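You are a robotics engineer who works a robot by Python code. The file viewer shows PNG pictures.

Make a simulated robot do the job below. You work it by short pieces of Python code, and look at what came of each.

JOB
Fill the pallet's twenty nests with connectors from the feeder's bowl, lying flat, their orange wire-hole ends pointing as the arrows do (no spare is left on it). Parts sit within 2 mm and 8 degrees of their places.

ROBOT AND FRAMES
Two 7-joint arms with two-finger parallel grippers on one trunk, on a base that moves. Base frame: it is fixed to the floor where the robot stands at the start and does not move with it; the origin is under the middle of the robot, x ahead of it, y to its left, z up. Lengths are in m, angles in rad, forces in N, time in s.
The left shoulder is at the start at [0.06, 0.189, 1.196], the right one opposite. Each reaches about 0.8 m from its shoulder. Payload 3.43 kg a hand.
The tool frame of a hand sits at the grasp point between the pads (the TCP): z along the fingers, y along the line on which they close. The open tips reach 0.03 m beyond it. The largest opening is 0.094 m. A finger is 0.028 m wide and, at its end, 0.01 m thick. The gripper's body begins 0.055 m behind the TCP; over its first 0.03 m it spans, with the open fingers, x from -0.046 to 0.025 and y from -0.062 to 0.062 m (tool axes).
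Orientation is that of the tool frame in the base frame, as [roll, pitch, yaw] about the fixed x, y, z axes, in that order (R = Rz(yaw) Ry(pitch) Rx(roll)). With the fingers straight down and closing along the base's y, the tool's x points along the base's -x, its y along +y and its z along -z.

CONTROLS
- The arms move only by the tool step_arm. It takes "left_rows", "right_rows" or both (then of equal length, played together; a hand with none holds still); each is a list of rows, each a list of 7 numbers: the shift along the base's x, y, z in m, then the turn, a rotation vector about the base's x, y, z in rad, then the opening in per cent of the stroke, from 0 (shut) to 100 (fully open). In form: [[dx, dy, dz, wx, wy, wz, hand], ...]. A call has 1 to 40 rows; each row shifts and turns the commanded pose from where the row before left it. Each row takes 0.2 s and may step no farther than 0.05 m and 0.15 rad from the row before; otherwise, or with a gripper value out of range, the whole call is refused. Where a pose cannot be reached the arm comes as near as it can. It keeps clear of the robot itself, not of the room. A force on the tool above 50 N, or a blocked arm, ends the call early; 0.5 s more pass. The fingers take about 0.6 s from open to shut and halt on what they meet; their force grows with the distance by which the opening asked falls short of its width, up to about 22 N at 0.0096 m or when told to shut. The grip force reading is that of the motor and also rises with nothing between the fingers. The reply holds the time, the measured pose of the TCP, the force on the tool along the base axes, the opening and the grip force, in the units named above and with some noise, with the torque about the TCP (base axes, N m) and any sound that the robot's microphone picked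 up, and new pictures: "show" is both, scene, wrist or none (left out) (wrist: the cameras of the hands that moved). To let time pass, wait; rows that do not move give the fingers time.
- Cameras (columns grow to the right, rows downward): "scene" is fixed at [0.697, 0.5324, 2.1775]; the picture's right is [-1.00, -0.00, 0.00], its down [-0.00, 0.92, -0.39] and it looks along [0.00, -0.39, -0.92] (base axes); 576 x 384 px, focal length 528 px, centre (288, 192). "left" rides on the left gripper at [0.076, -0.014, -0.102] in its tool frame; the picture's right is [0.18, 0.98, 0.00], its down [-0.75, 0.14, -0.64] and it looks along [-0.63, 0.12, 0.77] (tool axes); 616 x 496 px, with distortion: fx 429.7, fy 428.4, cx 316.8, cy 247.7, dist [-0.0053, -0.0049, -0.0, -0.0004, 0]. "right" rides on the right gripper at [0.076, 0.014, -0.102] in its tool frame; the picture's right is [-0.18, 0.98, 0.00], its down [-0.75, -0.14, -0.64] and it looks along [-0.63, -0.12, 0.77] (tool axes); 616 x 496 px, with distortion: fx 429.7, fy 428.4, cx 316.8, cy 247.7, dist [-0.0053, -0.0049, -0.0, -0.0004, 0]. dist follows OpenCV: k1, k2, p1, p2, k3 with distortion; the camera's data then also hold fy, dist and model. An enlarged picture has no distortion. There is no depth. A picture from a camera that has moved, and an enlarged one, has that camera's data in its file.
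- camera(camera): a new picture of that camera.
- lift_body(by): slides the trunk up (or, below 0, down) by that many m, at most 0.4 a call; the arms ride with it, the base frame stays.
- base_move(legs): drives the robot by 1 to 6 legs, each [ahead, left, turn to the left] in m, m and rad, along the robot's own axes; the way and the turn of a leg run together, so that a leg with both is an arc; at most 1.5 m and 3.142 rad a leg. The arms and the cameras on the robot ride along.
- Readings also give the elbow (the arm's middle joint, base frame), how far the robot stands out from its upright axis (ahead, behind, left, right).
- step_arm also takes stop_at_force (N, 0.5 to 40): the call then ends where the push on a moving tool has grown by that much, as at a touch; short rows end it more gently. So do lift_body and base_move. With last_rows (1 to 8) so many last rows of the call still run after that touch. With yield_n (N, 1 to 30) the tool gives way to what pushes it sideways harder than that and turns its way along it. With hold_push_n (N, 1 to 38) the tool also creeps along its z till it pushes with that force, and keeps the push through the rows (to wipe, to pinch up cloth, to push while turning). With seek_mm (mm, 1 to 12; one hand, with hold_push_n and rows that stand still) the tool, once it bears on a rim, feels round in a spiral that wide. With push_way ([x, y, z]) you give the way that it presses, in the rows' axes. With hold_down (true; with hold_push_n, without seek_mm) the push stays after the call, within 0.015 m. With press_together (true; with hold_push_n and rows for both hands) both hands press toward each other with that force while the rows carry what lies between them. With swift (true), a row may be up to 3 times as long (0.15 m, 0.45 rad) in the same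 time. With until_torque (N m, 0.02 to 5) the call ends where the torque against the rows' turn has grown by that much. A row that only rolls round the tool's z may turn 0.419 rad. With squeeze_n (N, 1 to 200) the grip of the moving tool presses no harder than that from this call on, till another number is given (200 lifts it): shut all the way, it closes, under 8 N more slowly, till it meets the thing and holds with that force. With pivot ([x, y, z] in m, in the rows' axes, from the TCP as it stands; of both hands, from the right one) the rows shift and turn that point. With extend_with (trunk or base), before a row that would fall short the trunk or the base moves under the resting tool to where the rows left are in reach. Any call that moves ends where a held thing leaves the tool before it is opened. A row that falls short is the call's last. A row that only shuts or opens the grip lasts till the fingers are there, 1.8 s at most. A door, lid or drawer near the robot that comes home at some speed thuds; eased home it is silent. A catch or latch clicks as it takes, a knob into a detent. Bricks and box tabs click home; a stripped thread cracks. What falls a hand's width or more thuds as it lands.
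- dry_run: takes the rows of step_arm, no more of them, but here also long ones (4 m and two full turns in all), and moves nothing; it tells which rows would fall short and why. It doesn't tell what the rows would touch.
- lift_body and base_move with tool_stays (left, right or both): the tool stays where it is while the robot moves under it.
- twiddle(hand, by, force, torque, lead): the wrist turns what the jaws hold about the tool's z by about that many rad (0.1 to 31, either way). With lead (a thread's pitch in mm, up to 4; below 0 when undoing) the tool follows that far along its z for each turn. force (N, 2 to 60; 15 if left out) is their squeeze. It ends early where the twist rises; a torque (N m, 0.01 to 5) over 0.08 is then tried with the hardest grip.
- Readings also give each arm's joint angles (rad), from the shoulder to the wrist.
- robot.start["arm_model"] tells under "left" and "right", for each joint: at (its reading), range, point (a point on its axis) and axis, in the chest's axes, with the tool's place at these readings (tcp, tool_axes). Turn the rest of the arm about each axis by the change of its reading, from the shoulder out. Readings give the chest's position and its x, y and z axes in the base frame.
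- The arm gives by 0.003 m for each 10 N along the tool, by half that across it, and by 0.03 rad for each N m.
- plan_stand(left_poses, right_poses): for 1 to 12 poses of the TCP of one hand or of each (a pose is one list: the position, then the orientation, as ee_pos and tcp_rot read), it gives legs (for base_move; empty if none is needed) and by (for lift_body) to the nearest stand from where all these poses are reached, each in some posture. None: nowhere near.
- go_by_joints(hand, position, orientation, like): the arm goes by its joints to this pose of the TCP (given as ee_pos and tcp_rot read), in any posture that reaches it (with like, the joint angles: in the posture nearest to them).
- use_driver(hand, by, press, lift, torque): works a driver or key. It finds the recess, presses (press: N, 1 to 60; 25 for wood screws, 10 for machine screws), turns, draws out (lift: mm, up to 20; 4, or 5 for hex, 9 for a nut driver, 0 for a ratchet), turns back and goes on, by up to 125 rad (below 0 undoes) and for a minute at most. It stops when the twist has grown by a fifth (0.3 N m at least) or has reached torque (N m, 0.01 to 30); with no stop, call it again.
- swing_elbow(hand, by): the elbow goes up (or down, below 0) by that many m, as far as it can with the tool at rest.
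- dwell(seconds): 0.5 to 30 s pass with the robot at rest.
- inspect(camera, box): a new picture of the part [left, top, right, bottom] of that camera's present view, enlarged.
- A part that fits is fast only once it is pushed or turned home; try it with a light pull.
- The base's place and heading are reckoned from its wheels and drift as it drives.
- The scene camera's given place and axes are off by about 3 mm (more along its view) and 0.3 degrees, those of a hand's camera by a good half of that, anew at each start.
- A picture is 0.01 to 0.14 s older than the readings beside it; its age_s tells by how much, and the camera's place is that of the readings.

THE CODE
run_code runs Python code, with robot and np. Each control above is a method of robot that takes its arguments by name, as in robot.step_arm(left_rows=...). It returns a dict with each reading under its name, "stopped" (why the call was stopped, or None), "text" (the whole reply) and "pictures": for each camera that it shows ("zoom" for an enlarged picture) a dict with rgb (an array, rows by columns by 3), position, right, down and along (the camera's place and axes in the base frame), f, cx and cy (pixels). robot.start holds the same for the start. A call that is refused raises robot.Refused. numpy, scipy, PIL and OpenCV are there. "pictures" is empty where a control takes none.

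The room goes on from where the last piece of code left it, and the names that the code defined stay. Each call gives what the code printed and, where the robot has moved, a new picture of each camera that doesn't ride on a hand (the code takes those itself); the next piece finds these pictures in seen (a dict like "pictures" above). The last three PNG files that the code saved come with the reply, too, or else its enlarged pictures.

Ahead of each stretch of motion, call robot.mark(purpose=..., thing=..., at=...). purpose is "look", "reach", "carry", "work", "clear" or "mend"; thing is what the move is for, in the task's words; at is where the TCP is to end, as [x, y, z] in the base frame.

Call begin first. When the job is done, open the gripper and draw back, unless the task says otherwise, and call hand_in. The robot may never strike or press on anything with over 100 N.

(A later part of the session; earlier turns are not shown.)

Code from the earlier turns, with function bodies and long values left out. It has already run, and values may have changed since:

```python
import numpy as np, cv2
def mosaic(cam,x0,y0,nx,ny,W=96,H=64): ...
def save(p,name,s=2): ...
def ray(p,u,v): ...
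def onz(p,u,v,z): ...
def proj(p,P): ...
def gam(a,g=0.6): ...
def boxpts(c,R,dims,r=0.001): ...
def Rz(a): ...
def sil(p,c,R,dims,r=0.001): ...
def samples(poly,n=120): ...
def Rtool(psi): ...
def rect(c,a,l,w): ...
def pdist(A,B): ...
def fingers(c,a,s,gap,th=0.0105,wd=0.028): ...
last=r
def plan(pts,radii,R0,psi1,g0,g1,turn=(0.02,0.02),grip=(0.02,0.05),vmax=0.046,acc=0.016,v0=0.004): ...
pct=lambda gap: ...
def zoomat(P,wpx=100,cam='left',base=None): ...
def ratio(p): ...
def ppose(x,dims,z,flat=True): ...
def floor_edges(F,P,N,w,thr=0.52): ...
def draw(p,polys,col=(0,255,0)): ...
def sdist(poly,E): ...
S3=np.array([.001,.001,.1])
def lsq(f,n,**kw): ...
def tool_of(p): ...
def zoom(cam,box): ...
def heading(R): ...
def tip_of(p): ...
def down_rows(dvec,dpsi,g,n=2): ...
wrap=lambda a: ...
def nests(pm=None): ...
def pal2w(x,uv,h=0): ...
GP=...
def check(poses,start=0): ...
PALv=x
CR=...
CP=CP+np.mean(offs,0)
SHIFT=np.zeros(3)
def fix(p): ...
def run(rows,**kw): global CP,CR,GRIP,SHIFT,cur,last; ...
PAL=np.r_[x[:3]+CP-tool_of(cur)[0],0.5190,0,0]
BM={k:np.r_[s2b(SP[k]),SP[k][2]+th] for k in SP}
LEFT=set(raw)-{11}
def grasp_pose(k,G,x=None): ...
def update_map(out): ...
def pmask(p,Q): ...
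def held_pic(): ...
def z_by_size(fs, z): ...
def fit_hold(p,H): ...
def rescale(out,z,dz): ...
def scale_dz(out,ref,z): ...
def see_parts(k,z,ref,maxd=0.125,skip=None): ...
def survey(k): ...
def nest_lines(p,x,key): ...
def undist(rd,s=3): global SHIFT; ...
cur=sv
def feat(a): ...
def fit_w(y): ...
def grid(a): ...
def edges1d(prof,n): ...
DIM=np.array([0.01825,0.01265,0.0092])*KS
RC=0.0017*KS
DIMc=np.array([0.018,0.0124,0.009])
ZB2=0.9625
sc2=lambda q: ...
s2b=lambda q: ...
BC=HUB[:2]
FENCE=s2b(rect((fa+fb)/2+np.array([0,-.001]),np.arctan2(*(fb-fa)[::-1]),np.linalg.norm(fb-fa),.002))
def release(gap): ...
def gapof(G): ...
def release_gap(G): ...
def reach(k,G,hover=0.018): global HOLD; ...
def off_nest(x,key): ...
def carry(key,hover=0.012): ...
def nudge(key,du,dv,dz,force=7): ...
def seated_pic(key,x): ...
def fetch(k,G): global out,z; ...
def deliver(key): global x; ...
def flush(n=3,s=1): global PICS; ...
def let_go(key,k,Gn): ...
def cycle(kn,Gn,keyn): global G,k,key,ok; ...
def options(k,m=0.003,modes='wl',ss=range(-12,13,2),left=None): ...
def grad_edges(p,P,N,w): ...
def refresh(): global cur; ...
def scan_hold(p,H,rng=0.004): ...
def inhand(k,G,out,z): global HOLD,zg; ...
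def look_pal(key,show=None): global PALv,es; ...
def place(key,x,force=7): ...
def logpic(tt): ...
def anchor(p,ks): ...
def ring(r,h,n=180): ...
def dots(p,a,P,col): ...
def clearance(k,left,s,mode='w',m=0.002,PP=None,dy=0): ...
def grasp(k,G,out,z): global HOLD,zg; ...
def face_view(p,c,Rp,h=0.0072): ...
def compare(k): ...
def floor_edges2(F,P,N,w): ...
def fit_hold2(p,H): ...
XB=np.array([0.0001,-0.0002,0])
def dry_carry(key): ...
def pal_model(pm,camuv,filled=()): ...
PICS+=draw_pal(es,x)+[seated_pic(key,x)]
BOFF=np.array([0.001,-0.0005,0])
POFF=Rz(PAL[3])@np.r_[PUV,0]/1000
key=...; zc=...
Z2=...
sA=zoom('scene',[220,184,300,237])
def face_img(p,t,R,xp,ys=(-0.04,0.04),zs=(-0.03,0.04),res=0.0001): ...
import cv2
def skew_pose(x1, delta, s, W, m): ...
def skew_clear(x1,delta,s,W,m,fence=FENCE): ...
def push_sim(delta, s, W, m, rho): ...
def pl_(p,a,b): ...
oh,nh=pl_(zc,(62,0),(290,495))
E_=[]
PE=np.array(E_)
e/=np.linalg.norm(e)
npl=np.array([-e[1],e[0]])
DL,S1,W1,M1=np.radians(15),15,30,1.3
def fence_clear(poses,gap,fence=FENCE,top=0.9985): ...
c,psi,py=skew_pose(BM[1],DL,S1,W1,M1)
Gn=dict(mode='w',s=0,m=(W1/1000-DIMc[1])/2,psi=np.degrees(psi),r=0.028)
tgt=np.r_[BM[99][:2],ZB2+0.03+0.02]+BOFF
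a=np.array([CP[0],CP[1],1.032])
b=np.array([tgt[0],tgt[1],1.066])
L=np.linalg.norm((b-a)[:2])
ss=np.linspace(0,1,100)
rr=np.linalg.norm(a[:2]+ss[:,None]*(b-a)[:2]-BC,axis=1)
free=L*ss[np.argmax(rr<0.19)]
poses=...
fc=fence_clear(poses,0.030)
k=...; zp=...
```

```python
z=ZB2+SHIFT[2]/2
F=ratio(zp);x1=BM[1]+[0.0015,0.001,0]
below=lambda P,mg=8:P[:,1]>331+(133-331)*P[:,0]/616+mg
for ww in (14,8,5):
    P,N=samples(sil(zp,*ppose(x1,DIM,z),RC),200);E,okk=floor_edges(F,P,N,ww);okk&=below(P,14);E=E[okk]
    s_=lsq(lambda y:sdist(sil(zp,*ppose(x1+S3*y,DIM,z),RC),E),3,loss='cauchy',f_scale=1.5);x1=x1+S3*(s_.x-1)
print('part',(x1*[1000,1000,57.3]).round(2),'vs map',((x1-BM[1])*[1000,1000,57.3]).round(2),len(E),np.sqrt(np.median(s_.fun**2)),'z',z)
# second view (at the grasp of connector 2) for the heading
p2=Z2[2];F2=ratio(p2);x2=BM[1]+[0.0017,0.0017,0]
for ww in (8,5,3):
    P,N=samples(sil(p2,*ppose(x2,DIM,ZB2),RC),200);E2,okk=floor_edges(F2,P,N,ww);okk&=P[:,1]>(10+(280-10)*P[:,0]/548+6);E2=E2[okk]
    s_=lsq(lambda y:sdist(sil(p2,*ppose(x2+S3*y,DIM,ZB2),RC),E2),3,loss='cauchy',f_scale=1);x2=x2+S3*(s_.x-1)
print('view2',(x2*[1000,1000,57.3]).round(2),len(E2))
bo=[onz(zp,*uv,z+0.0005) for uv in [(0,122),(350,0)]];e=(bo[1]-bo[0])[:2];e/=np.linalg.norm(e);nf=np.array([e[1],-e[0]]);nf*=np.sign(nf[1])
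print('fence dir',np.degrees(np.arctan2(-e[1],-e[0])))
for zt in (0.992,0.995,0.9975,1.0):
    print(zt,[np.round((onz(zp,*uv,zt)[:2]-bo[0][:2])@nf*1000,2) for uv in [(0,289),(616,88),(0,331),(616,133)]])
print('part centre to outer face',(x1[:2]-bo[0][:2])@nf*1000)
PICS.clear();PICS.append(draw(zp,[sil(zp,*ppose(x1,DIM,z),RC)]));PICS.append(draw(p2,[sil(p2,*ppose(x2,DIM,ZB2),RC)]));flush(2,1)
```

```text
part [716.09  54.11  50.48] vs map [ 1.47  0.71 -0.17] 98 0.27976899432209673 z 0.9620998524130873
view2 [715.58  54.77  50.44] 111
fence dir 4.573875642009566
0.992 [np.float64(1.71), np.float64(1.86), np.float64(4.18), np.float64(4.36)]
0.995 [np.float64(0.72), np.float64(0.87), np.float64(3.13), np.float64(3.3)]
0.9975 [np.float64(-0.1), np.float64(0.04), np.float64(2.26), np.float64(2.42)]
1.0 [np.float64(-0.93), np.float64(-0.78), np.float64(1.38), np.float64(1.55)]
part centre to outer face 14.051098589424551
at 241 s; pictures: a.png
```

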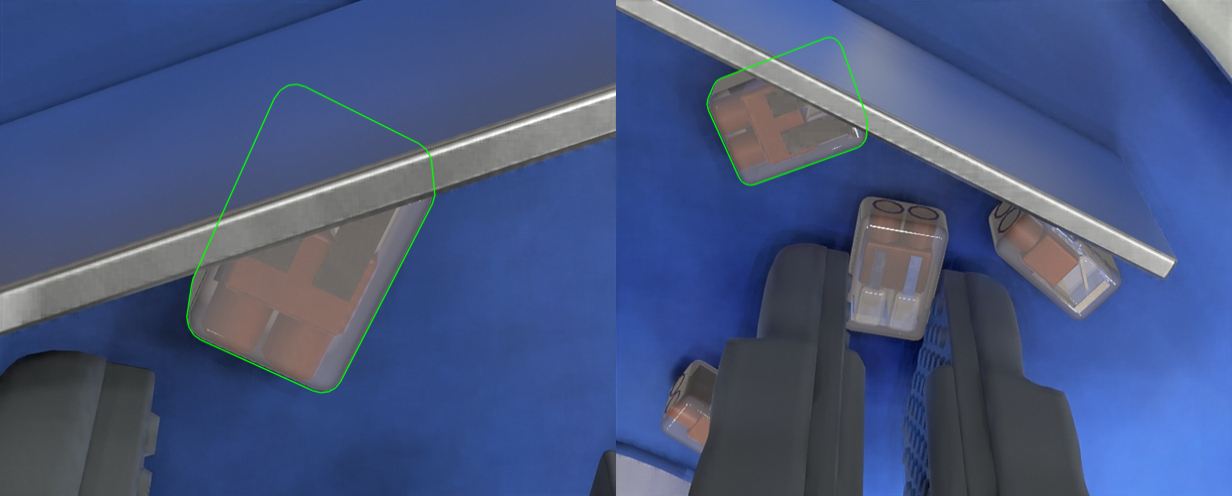

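```python
psi_n=heading(tool_of(cur)[1]);dl=wrap(psi_n-x1[2]-np.pi)
c,psi,py=skew_pose(x1,dl,14.8,W1,1.6)
d=np.r_[c,z+0.005]-tip_of(cur)
d[2]+=np.clip(0.45*((0.9978-CP[2])-d[2]),-0.001,0.001)
n_=np.linalg.norm(d[:2]);d[:2]*=1-0.3*min(n_,0.0015)/max(n_,1e-9)
print(np.degrees(dl),(d*1000).round(1),py);assert n_<0.005 and -0.018<d[2]<-0.012
robot.mark(purpose='reach',thing="connector in the feeder's bowl, beside the fence",at=(CP+d).tolist())
r=run(down_rows(d,0,GRIP,3),stop_at_force=4)
PICS.clear()
try:
    z_=ZB2+SHIFT[2]/2;t,R=tool_of(cur)
    zp2=zoomat(np.r_[x1[:2],z_+.0045],150);F=ratio(zp2);x3=x1.copy()
    fl=proj(zp2,np.array([np.r_[b_[:2]+nf*0.0023,0.9975] for b_ in bo]));sl=(fl[1,1]-fl[0,1])/(fl[1,0]-fl[0,0])
    for ww in (14,8,5):
        P,N=samples(sil(zp2,*ppose(x3,DIM,z_),RC),200);E,okk=floor_edges(F,P,N,ww);okk&=P[:,1]>fl[0,1]+sl*(P[:,0]-fl[0,0])+22;E=E[okk]
        s_=lsq(lambda y:sdist(sil(zp2,*ppose(x3+S3*y,DIM,z_),RC),E),3,loss='cauchy',f_scale=1.5);x3=x3+S3*(s_.x-1)
    print('part',(x3*[1000,1000,57.3]).round(2),len(E),'in tool',(R.T@(np.r_[x3[:2],z_+.00455]-t)*1000).round(2),'planned y',py*1000)
    PICS.append(draw(zp2,[sil(zp2,*ppose(x3,DIM,z_),RC)]));PICS.append(zoom('left',[130,20,430,262])['rgb'])
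finally:
    flush(2,1)
```

```text
15.466721300226286 [ -0.4  -2.8 -15.1] -0.005393164779548069
t 242.1 tcp [717.4  70.1 997.4] e [-1.5 -0.7  0. ] psi 246.0 dpsi 0.34 tilt [0. 4.] F [-0.2, -0.4, 2.7] gap 0.0296 gf 0.1 cz 1.1999
part [715.97  54.86  50.71] 82 in tool [14.59 -4.99 30.32] planned y -5.393164779548069
at 242 s; pictures: scene, a.png
```

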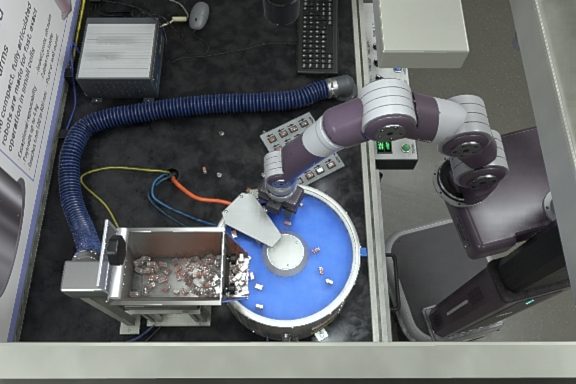

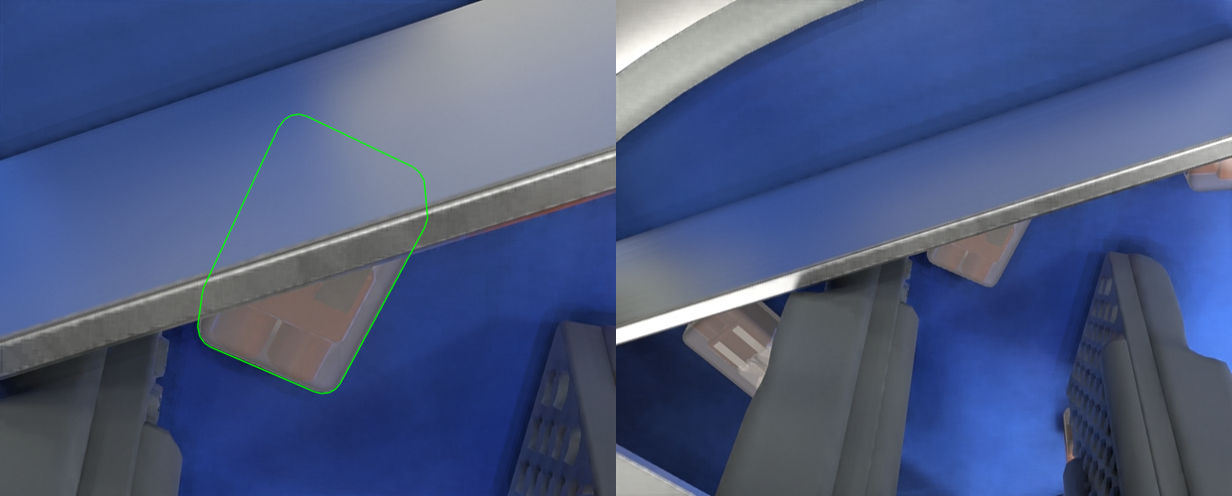

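```python
r=run([[0,0,0,0,0,0,float(pct(g_))] for g_ in (0.023,0.016,DIMc[1]-0.0042)],stop_at_force=5)
PICS.clear()
try:
    z_=ZB2+SHIFT[2]/2;t,R=tool_of(cur)
    H0=(np.array([0.0165,0,0.030]),np.round(R.T@Rz(heading(R)+np.pi)))
    zg=zoomat(t+R@H0[0],130)
    PICS.append(draw(zg,[sil(zg,t+R@H0[0],R@H0[1],DIM,RC)]));PICS.append(zoom('left',[130,20,430,262])['rgb'])
finally:
    flush(2,1)
```

```text
t 243.2 tcp [717.4  70.1 997.4] e [-0.4 -0.  -1.2] psi 246.0 dpsi 0.3 tilt [-2.  4.] F [-0.6, 1.9, 0.6] gap 0.0119 gf 9.5 cz 1.2001
at 243 s; pictures: scene, a.png
```

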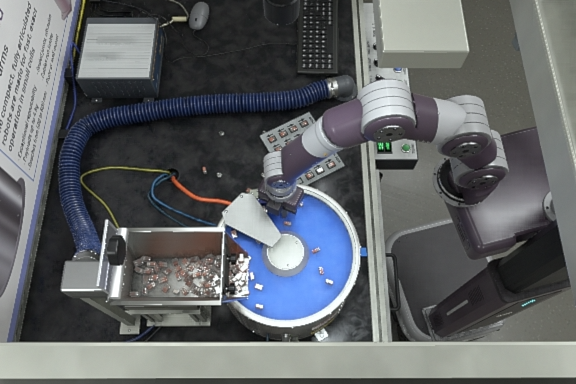

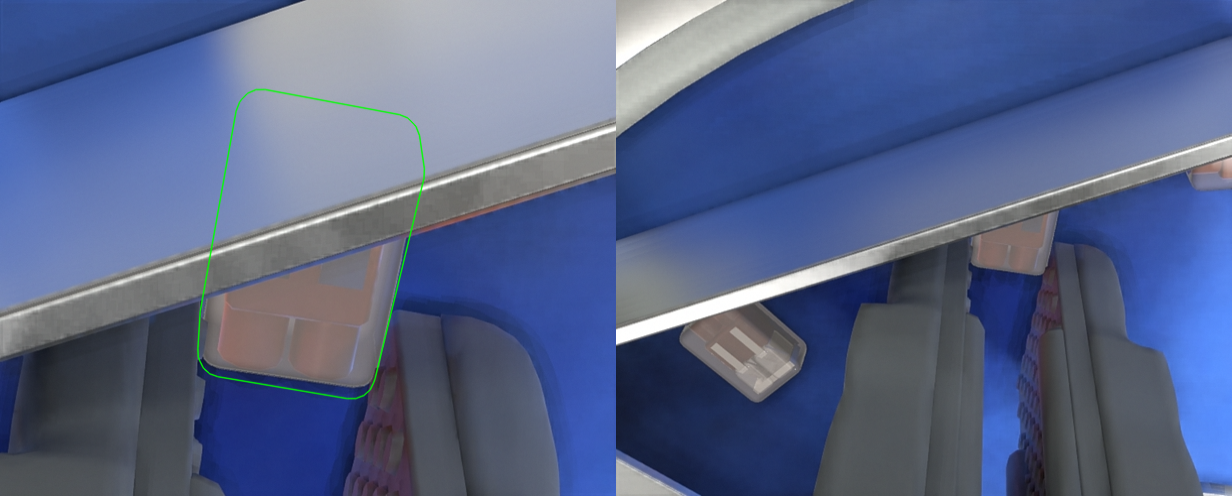

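```python
LEFT.discard(1);key=(3,0)
t,R=tool_of(cur);F=ratio(zg);cH=np.array([0.0172,0,0.0294]);yaw=0.
mk=lambda cH,yaw:sil(zg,t+R@cH,R@Rz(yaw)@H0[1],DIM,RC)
for ww in (10,6,4):
    P,N=samples(mk(cH,yaw),400);E,okk=floor_edges2(F,P,N,ww);use=okk&(((N[:,1]>0.97)&(P[:,0]>215)&(P[:,0]<360))|((N[:,0]>0.9)&(P[:,1]>245)&(P[:,1]<305)))
    q=lsq(lambda y:sdist(mk(cH+np.array([y[0],y[1],0])/1000,yaw+y[2]*0.05),E[use]),3,loss='soft_l1');y=q.x-1;cH=cH+np.array([y[0],y[1],0])/1000;yaw+=y[2]*0.05
print('in hand',(cH*1000).round(2),np.degrees(yaw).round(2),use.sum())
HOLD=(np.array([cH[0],0,cH[2]])+XB,Rz(np.clip(yaw,-0.05,0.05))@H0[1])
a_=heading(CR@HOLD[1]);psi=heading(CR)+wrap(PAL[3]-a_);print('psi',np.degrees(psi))
n=pal2w(PAL,nests()[key],0.0045)-Rtool(psi)@HOLD[0];tgt=n+[0,0,0.012]+POFF
a=np.array([CP[0],CP[1]+0.010,1.072]);b=np.array([tgt[0],tgt[1]-0.004,1.045]);L=np.linalg.norm((b-a)[:2])
ss=np.linspace(0,1,100);rr=np.linalg.norm(a[:2]+ss[:,None]*(b-a)[:2]-BC,axis=1);free=L*(1-ss[np.argmax(rr>0.19)])
rows,poses=plan([CP,a,b,tgt],[(0.04,min(0.06,L-free)),(free*0.9,0.16)],CR,psi,GRIP,GRIP,turn=(0.05,0.03),grip=None)
GP_old=GP.copy()
GP=np.array([q_ for q_ in GP_old if q_[0]>-0.04]+[[-0.046,s_*0.018,-0.055] for s_ in(1,-1)]+[[-0.026,s_*0.062,-0.055] for s_ in(1,-1)]+[[0.027,s_*0.007,0.035] for s_ in(1,-1)])
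e=FENCE[2]-FENCE[3];e/=np.linalg.norm(e);nf0=np.array([-e[1],e[0]]);pb=boxpts(HOLD[0],HOLD[1],DIM)
d0=(((CP+pb@CR.T)[:,:2]-FENCE[3])@nf0).min()
for p_,R_ in poses:
    Q=p_+pb@R_.T;print(p_.round(3),round(np.degrees(heading(R_))),'bowl',check([(p_,R_)]),'part to fence gain %.1f'%((((Q[:,:2]-FENCE[3])@nf0).min()-d0)*1000),'above top %.1f'%((Q[:,2].min()-0.9975)*1000))
```

```text
in hand [17.5  -0.19 29.4 ] -1.79 88
psi 207.94309301523344
[0.717 0.072 1.009] 246 bowl 26.7 part to fence gain 1.5 above top -22.8
[0.717 0.075 1.035] 246 bowl 30.5 part to fence gain 4.9 above top 3.4
[0.713 0.053 1.064] 245 bowl 36.6 part to fence gain -16.2 above top 32.1
[0.706 0.01  1.061] 240 bowl 34.1 part to fence gain -58.4 above top 29.6
[ 0.699 -0.034  1.054] 234 bowl 26.6 part to fence gain -99.7 above top 22.2
[ 0.693 -0.067  1.026] 228 bowl 32.8 part to fence gain -131.0 above top -5.3
[ 0.69  -0.083  0.985] 222 bowl 43.9 part to fence gain -145.1 above top -46.5
[ 0.689 -0.09   0.941] 216 bowl 21.4 part to fence gain -149.6 above top -90.5
[ 0.689 -0.091  0.896] 210 bowl 21.0 part to fence gain -149.3 above top -135.0
[ 0.689 -0.091  0.856] 208 bowl 19.8 part to fence gain -147.9 above top -175.7
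[ 0.689 -0.09   0.829] 208 bowl 19.3 part to fence gain -147.4 above top -202.1
[ 0.689 -0.09   0.818] 208 bowl 19.1 part to fence gain -147.2 above top -213.4
at 243 s; pictures: none, as the robot has not moved
```

```python
robot.mark(purpose='carry',thing='connector to its nest in the pallet',at=(n+[0,0,0.0025]).tolist())
g=last['left_finger_gap'];r=run(rows)
PICS.clear()
try:
    assert not r['stopped'] and abs(r['left_finger_gap']-g)<0.0006
    t,R=tool_of(cur);zh=zoomat(t+R@HOLD[0],110);zhh=dict(zh);zhh['rgb']=gam(zh['rgb'],.8)
    PICS.append(draw(zhh,[sil(zh,t+R@HOLD[0],R@HOLD[1],DIM,RC)]));PICS.append(zhh['rgb']);PICS.append(cur['rgb'])
    x,o=look_pal(key)
finally:
    flush(2,1)
```

```text
t 246.0 tcp [688.9 -90.  818. ] e [-1.3  0.2 -0.3] psi 208.4 dpsi 0.48 tilt [-3.  5.] F [-0.4, -0.5, -0.5] gap 0.0119 gf 9.2 cz 1.2004
  pallet [ 0.4  1.8 -0.   1.2 -6.3  0.2] (148, 0.05) off [-0.8  -1.   12.32]
at 246 s; pictures: scene, a.png
```

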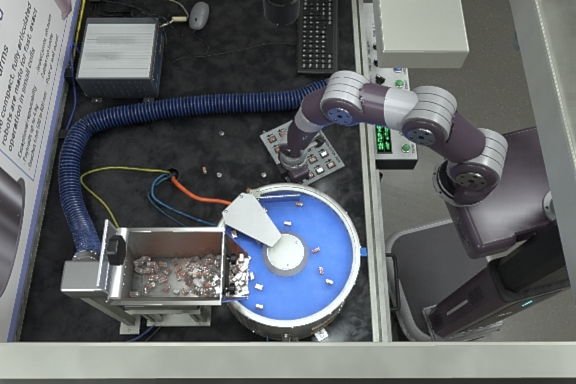

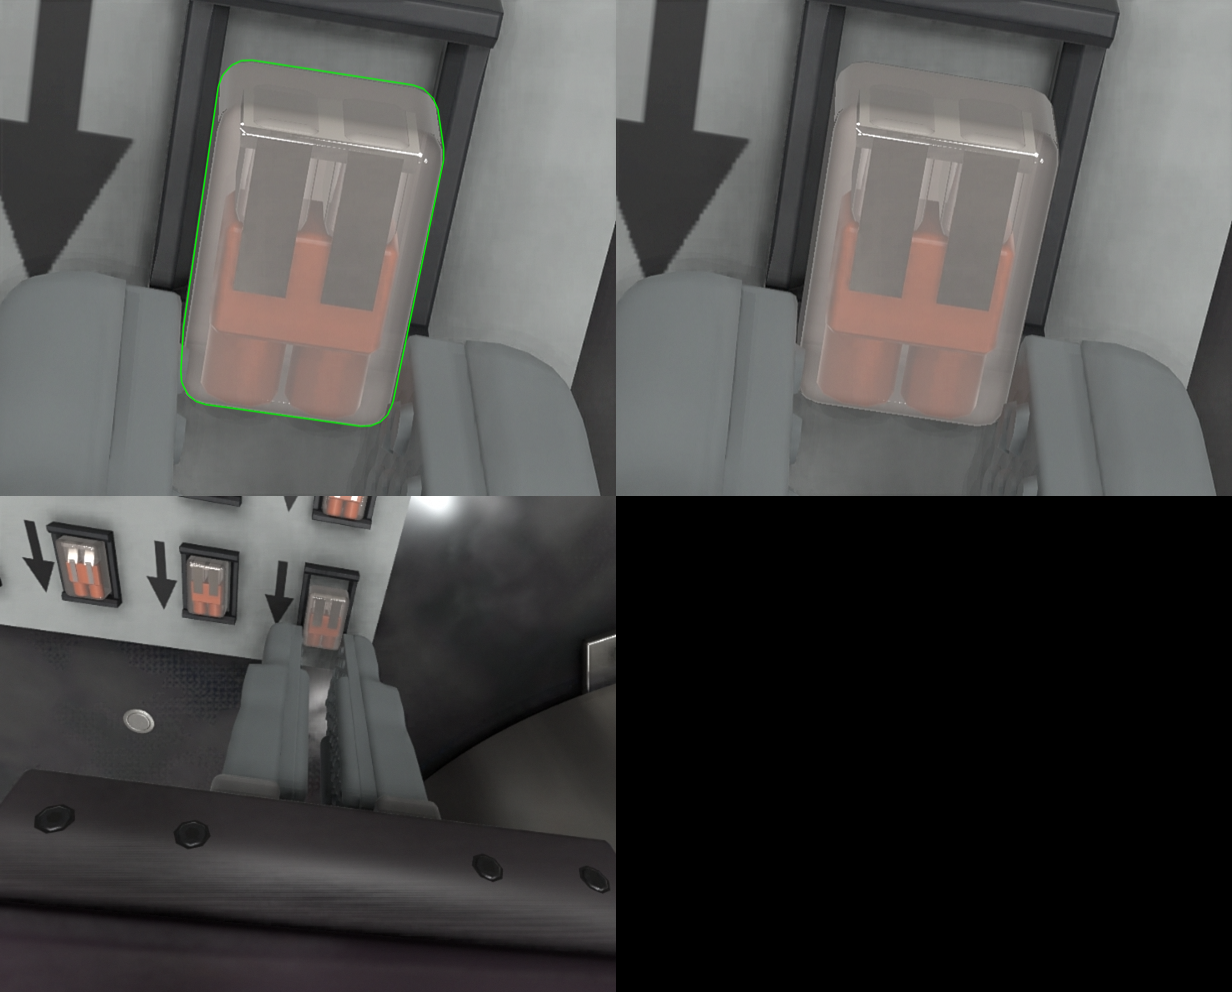

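```python
PICS.clear()
try:
    ZEND=0.8063+max(0,HOLD[0][2]-0.029)
    ok=place(key,x);print('OK' if ok else 'NOT SEATED')
finally:
    flush(2,1)
```

```text
t 247.1 tcp [688.9 -89.6 806.7] e [-0.8 -0.4  0.3] psi 208.4 dpsi 0.47 tilt [-2.  4.] F [2.6, -1.4, 2.4] gap 0.0119 gf 9.8 cz 1.2004
  pallet [-0.3  2.  -0.4 -0.4 -5.9 -0.1] (137, 0.046) off [-0.11 -1.02  1.85]
hover [-0.8  -1.   12.32] commanded [  0.27   0.34 -11.37] now [-0.11 -1.02  1.85] need [0.77 1.86] tips 5.80
NOT SEATED
at 247 s; pictures: scene, a.png
```

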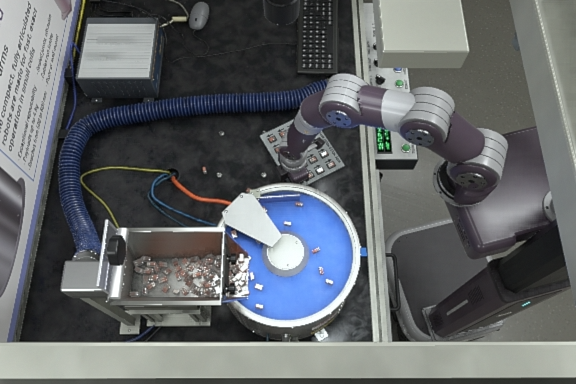

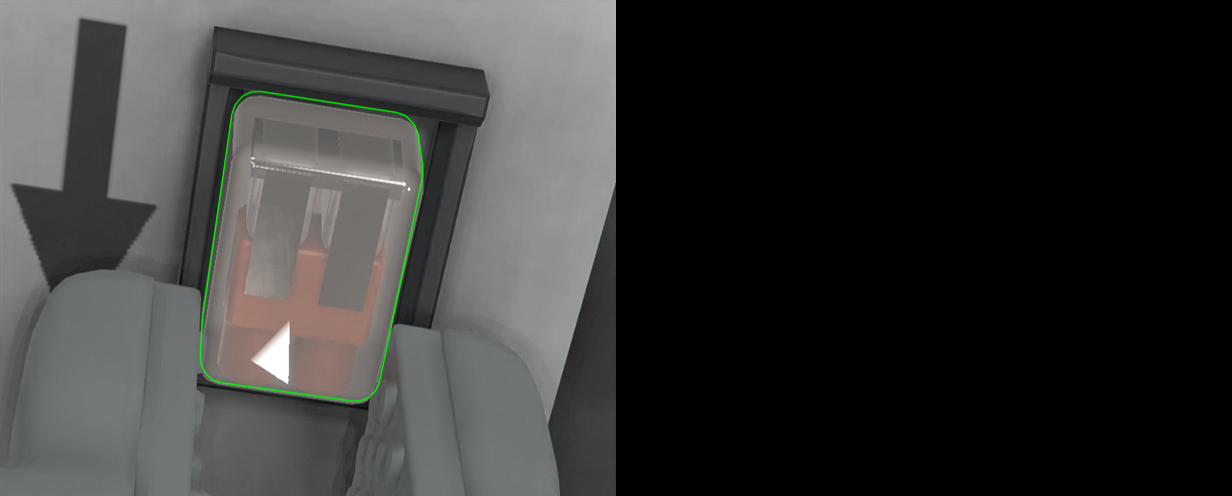

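```python
PICS.clear()
try:
    robot.mark(purpose='carry',thing='connector to the middle of its nest',at=(CP+Rz(PALv[3])@np.array([0,0.0008,-0.0003])).tolist())
    ok=nudge(key,0,0.8,-0.3);print(ok)
finally:
    flush(2,1)
```

```text
t 247.8 tcp [688.5 -88.9 806.4] e [-0.5 -0.7  0.2] psi 208.4 dpsi 0.49 tilt [-2.  4.] F [2.7, -0.6, 2.2] gap 0.0119 gf 9.4 cz 1.2004
  pallet [-0.6  2.2 -0.5 -0.5 -5.4 -0.3] (133, 0.046) off [ 0.04 -0.6   1.48]
nudge 0 0.8 -0.3 moved [ 0.15  0.42 -0.38] now [ 0.04 -0.6   1.48] tips 5.42 [-0.07, -0.02, 0.04]
True
at 248 s; pictures: scene, a.png
```

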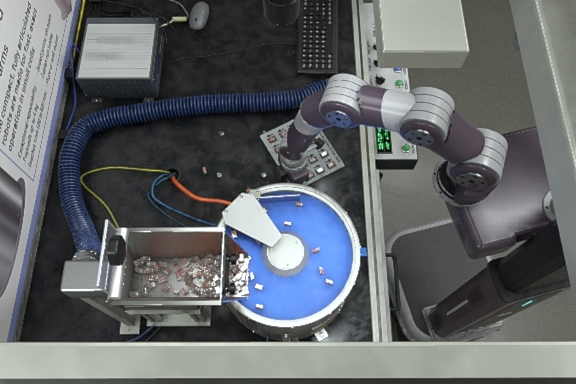

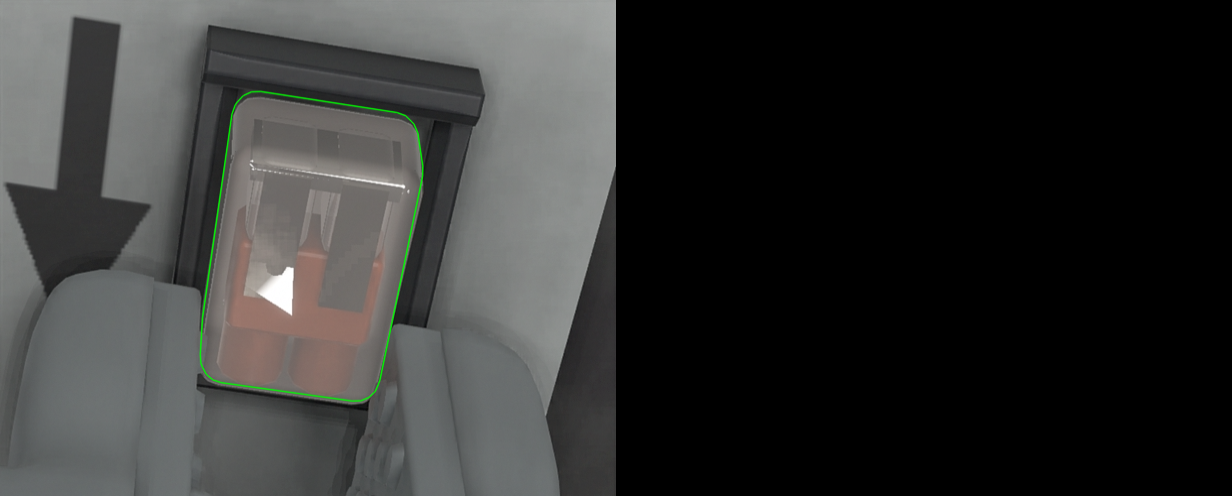

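```python
PICS.clear()
try:
    dd=Rz(PALv[3])@np.array([0.0006,0.0003,0]);robot.mark(purpose='carry',thing='connector to the middle of its nest',at=(CP+dd).tolist())
    r=run([[float(dd[0]),float(dd[1]),0,0,0,0,GRIP]],stop_at_force=7)
    x,o=look_pal(key);PICS.append(held_pic())
finally:
    flush(2,1)
```

```text
t 248.2 tcp [688.9 -88.3 806.4] e [ 0.2 -1.3  0.2] psi 208.4 dpsi 0.44 tilt [-1.  2.] F [2.7, -0.3, 2.7] gap 0.0119 gf 9.5 cz 1.2004
  pallet [-0.2  2.3  0.3 -1.6 -7.3  0.1] (140, 0.048) off [ 0.16 -0.22  0.99]
at 248 s; pictures: scene, a.png
```

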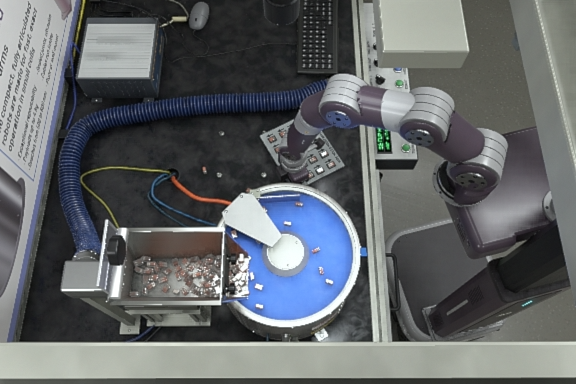

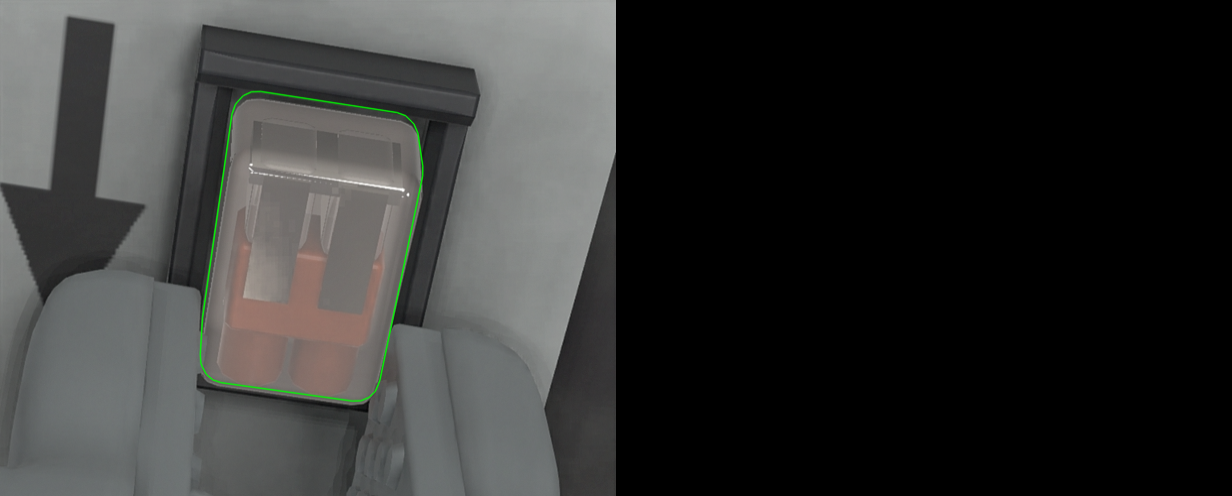

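```python
t,R=tool_of(cur);nc=nests()[key]
zq=zoomat(t+R@(HOLD[0]+[0.004,0,0]),102)
im=cv2.resize(gam(zq['rgb'],.55),None,fx=2,fy=2,interpolation=cv2.INTER_CUBIC);im2=im.copy()
for (du,dv,h,col) in [(9.5,6.7,0,(0,255,0)),(9.5,6.7,2.5,(255,255,0)),(9.5,6.7,4,(255,0,0))]:
    Q=np.array([pal2w(x,np.array(nc)+[su*du,sv*dv],h/1000) for su,sv in((1,1),(1,-1),(-1,-1),(-1,1))])
    cv2.polylines(im2,[np.round(proj(zq,Q)*2+0.5).astype(np.int32)],True,col,1)
save(im,'a.png',1);save(im2,'b.png',1)
```

```text
at 248 s; pictures: a.png, b.png
```

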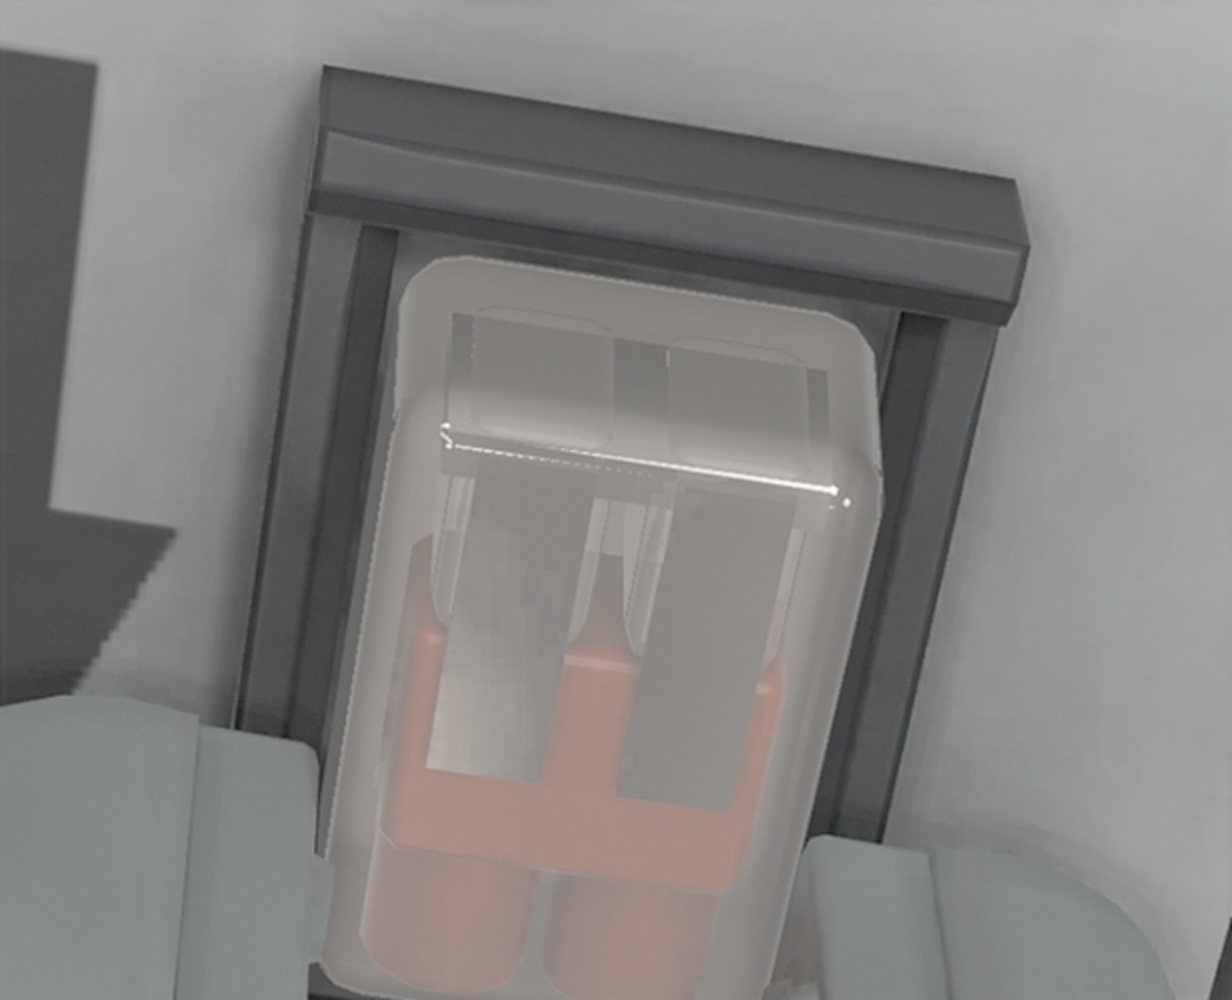

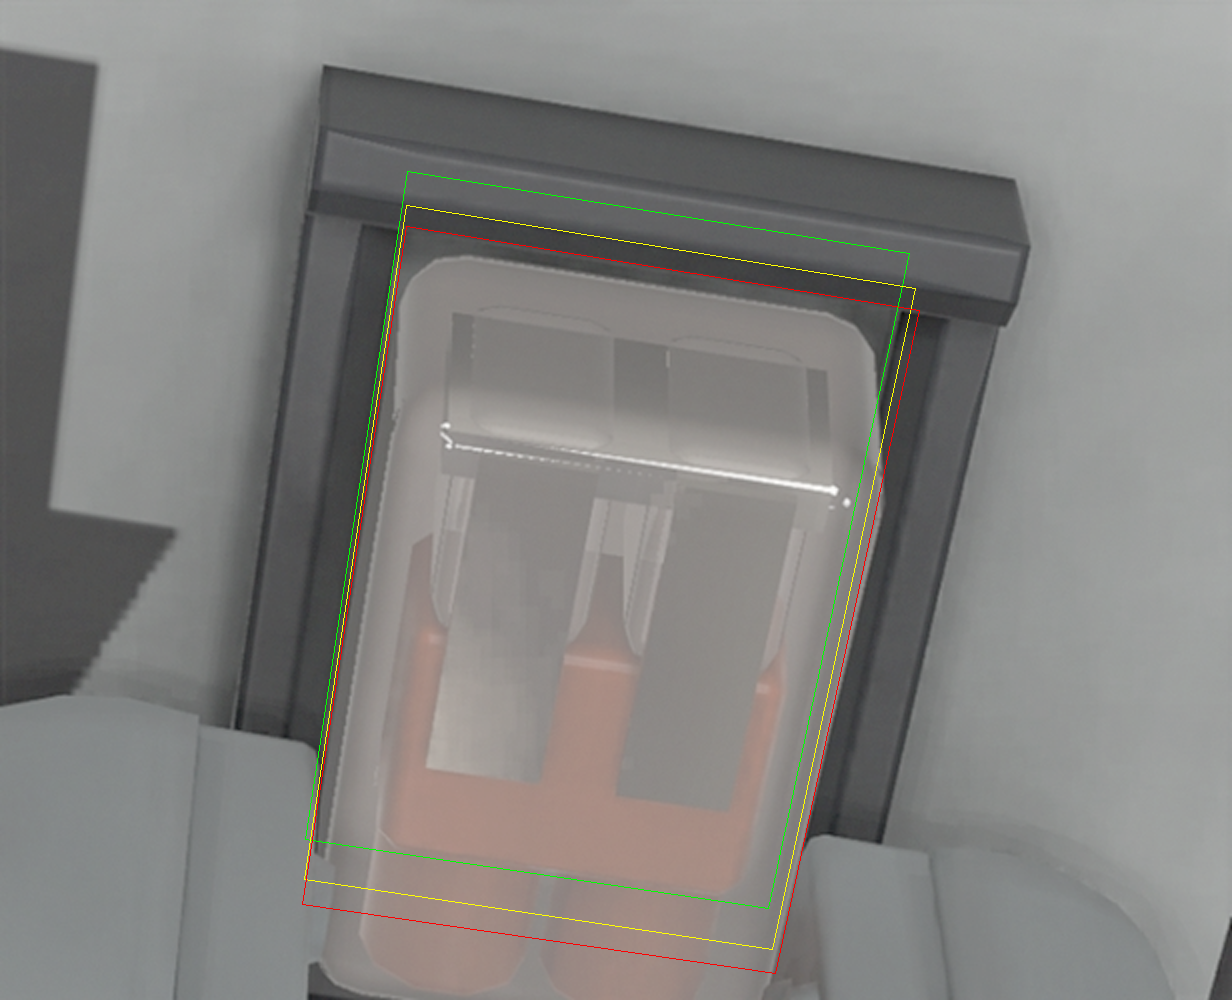

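```python
PICS.clear()
try:
    dd=Rz(PALv[3])@np.array([0.0008,0.0,0]);robot.mark(purpose='carry',thing='connector off the lip, into its nest',at=(CP+dd).tolist())
    r=run([[float(dd[0]),float(dd[1]),0,0,0,0,GRIP]],stop_at_force=7)
    x,o=look_pal(key);PICS.append(held_pic())
    t,R=tool_of(cur);zq=zoomat(t+R@(HOLD[0]+[0.002,0,0]),115);PICS.append(gam(zq['rgb'],.55))
finally:
    flush(2,1)
```

```text
t 248.9 tcp [689.6 -87.9 806.4] e [-1.  -1.9 -0.7] psi 208.3 dpsi 0.35 tilt [-4.  4.] F [1.1, -1.3, 0.8] gap 0.0119 gf 9.1 cz 1.2004
  pallet [ 0.3  2.   0.  -2.4 -6.5 -0.4] (134, 0.049) off [0.51 0.47 0.23]
at 249 s; pictures: scene, a.png
```

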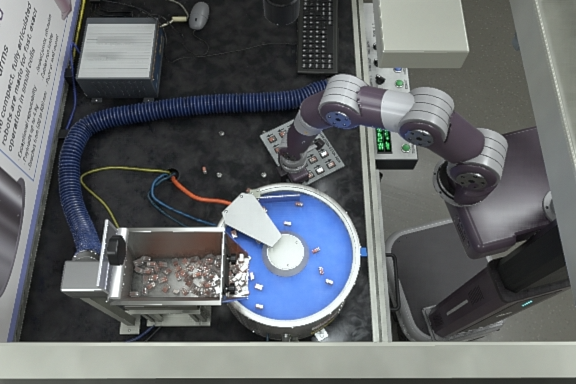

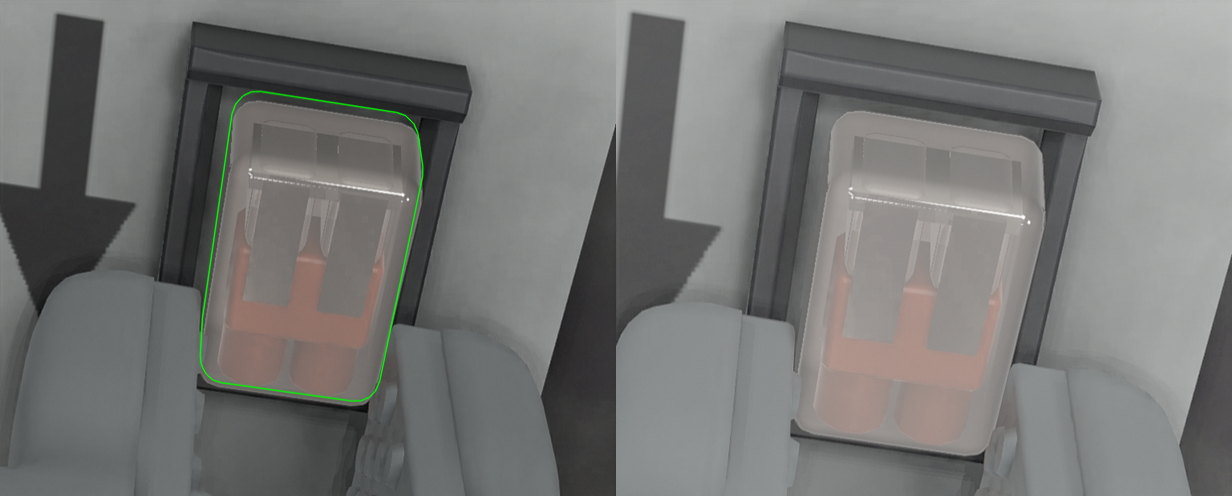

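```python
PICS.clear()
try:
    let_go(key,1,None)
    zq=zoomat(pal2w(PALv,nests()[key],.0045),115);PICS.append(gam(zq['rgb'],.55))
    for kk in [(3,1),(3,2)]: PICS.append(seated_pic(kk,PALv))
finally:
    flush(2,1)
```

```text
t 249.5 tcp [689.6 -87.9 806.4] e [-0.8 -1.3 -0.7] psi 208.3 dpsi 0.35 tilt [-5.  4.] F [0.2, -0.2, 0.2] gap 0.0189 gf 0.0 cz 1.2004
  pallet [ 0.2  1.3 -0.1 -2.5 -5.5 -0.5] (121, 0.04) off [0.95 1.07 0.27]
at 250 s; pictures: scene, a.png
```

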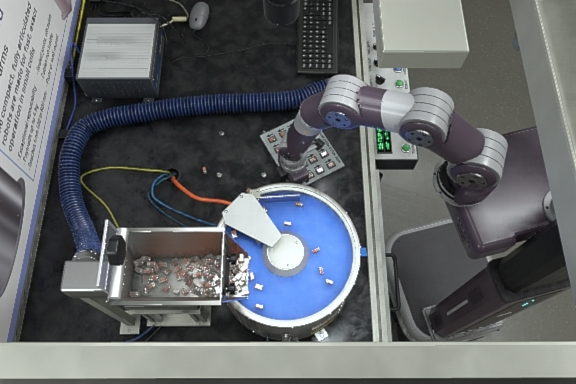

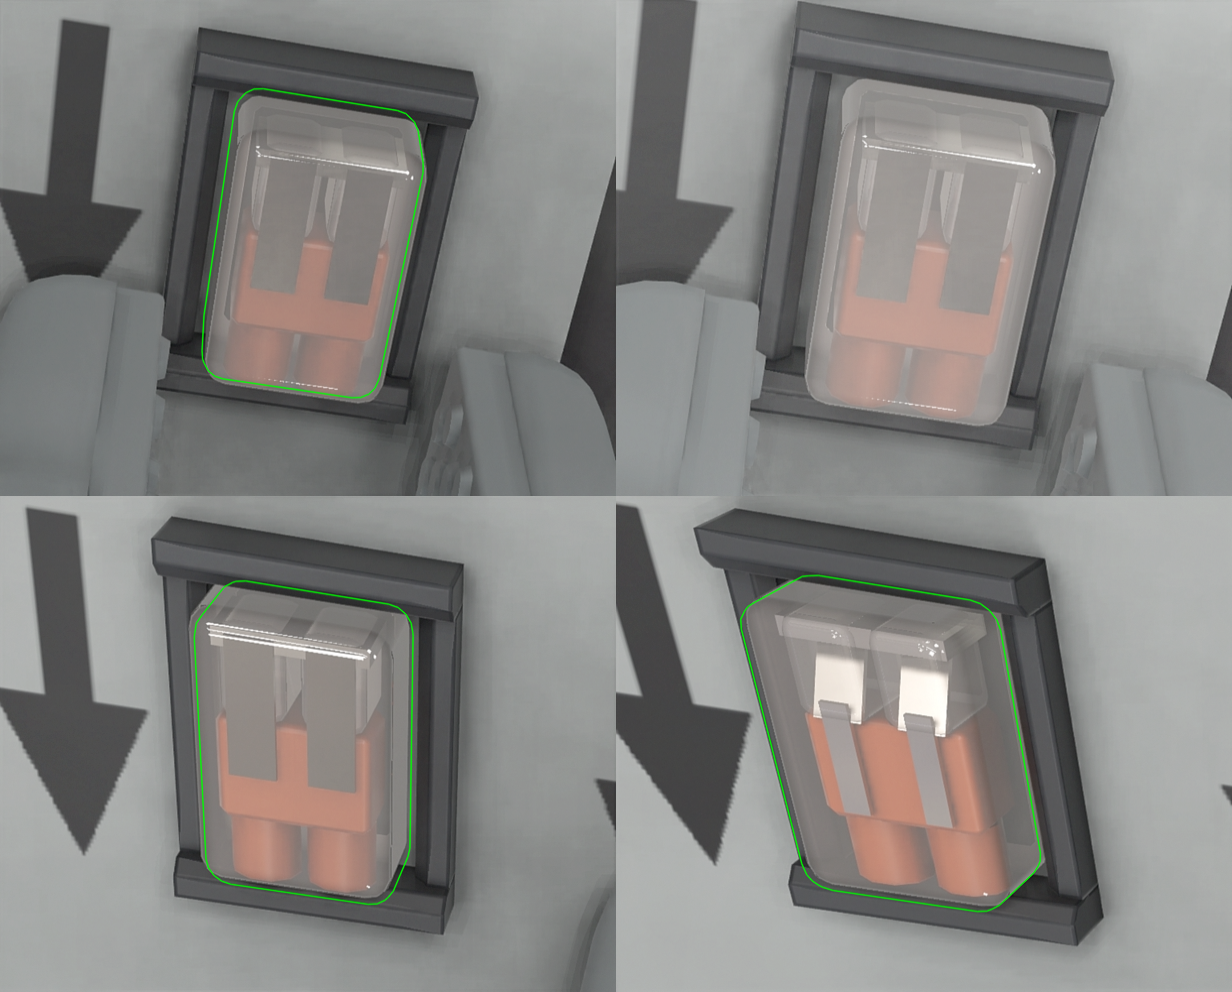

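```python
HOLD=None
end=np.array([0.565,-0.250,1.00])
rows,poses=plan([CP,CP+[0,0,0.11],end],[(0.085,0.13)],CR,heading(CR),GRIP,100,turn=(0.03,0.04),grip=(0.03,0.06))
print(len(rows),check(poses),[round(w[6]) for w in rows],[p_.round(3).tolist() for p_,_ in poses])
gs=[w[6] for w in rows];prev=GRIP
for w in rows:
    if abs(w[6]-prev)<4.5: w[6]=prev
    prev=w[6]
rows[-1][6]=100.0
print(robot.dry_run(left_rows=rows)['text'][:300])
assert check(poses)>10
robot.mark(purpose='clear',thing='filled pallet',at=end.tolist())
r=run(rows)
mp2=mosaic('scene',256,104,2,2,W=48,H=40) if False else zoom('scene',[256,112,352,188])
save(mp2['rgb'],'a.png',2)
u,v=proj(cur,PAL[:3]);print(u,v)
zl_=zoomat(PAL[:3],300);save(zl_['rgb'],'b.png',2)
```

```text
10 17.0 [20, 22, 35, 50, 66, 81, 96, 100, 100, 100] [[0.69, -0.088, 0.817], [0.689, -0.088, 0.84], [0.684, -0.095, 0.875], [0.67, -0.114, 0.91], [0.65, -0.139, 0.937], [0.628, -0.168, 0.957], [0.605, -0.198, 0.973], [0.584, -0.225, 0.987], [0.571, -0.242, 0.996], [0.565, -0.25, 1.0]]
every row is in reach
t 252.8 tcp [ 565. -250. 1000.] e [ 0.3 -0.5 -0.9] psi 208.3 dpsi 0.4 tilt [-7.  1.] F [-0.3, 0.3, -0.6] gap 0.094 gf 0.1 cz 1.2008
291.23709771502376 170.4386497396003
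at 253 s; pictures: scene, a.png, b.png
```

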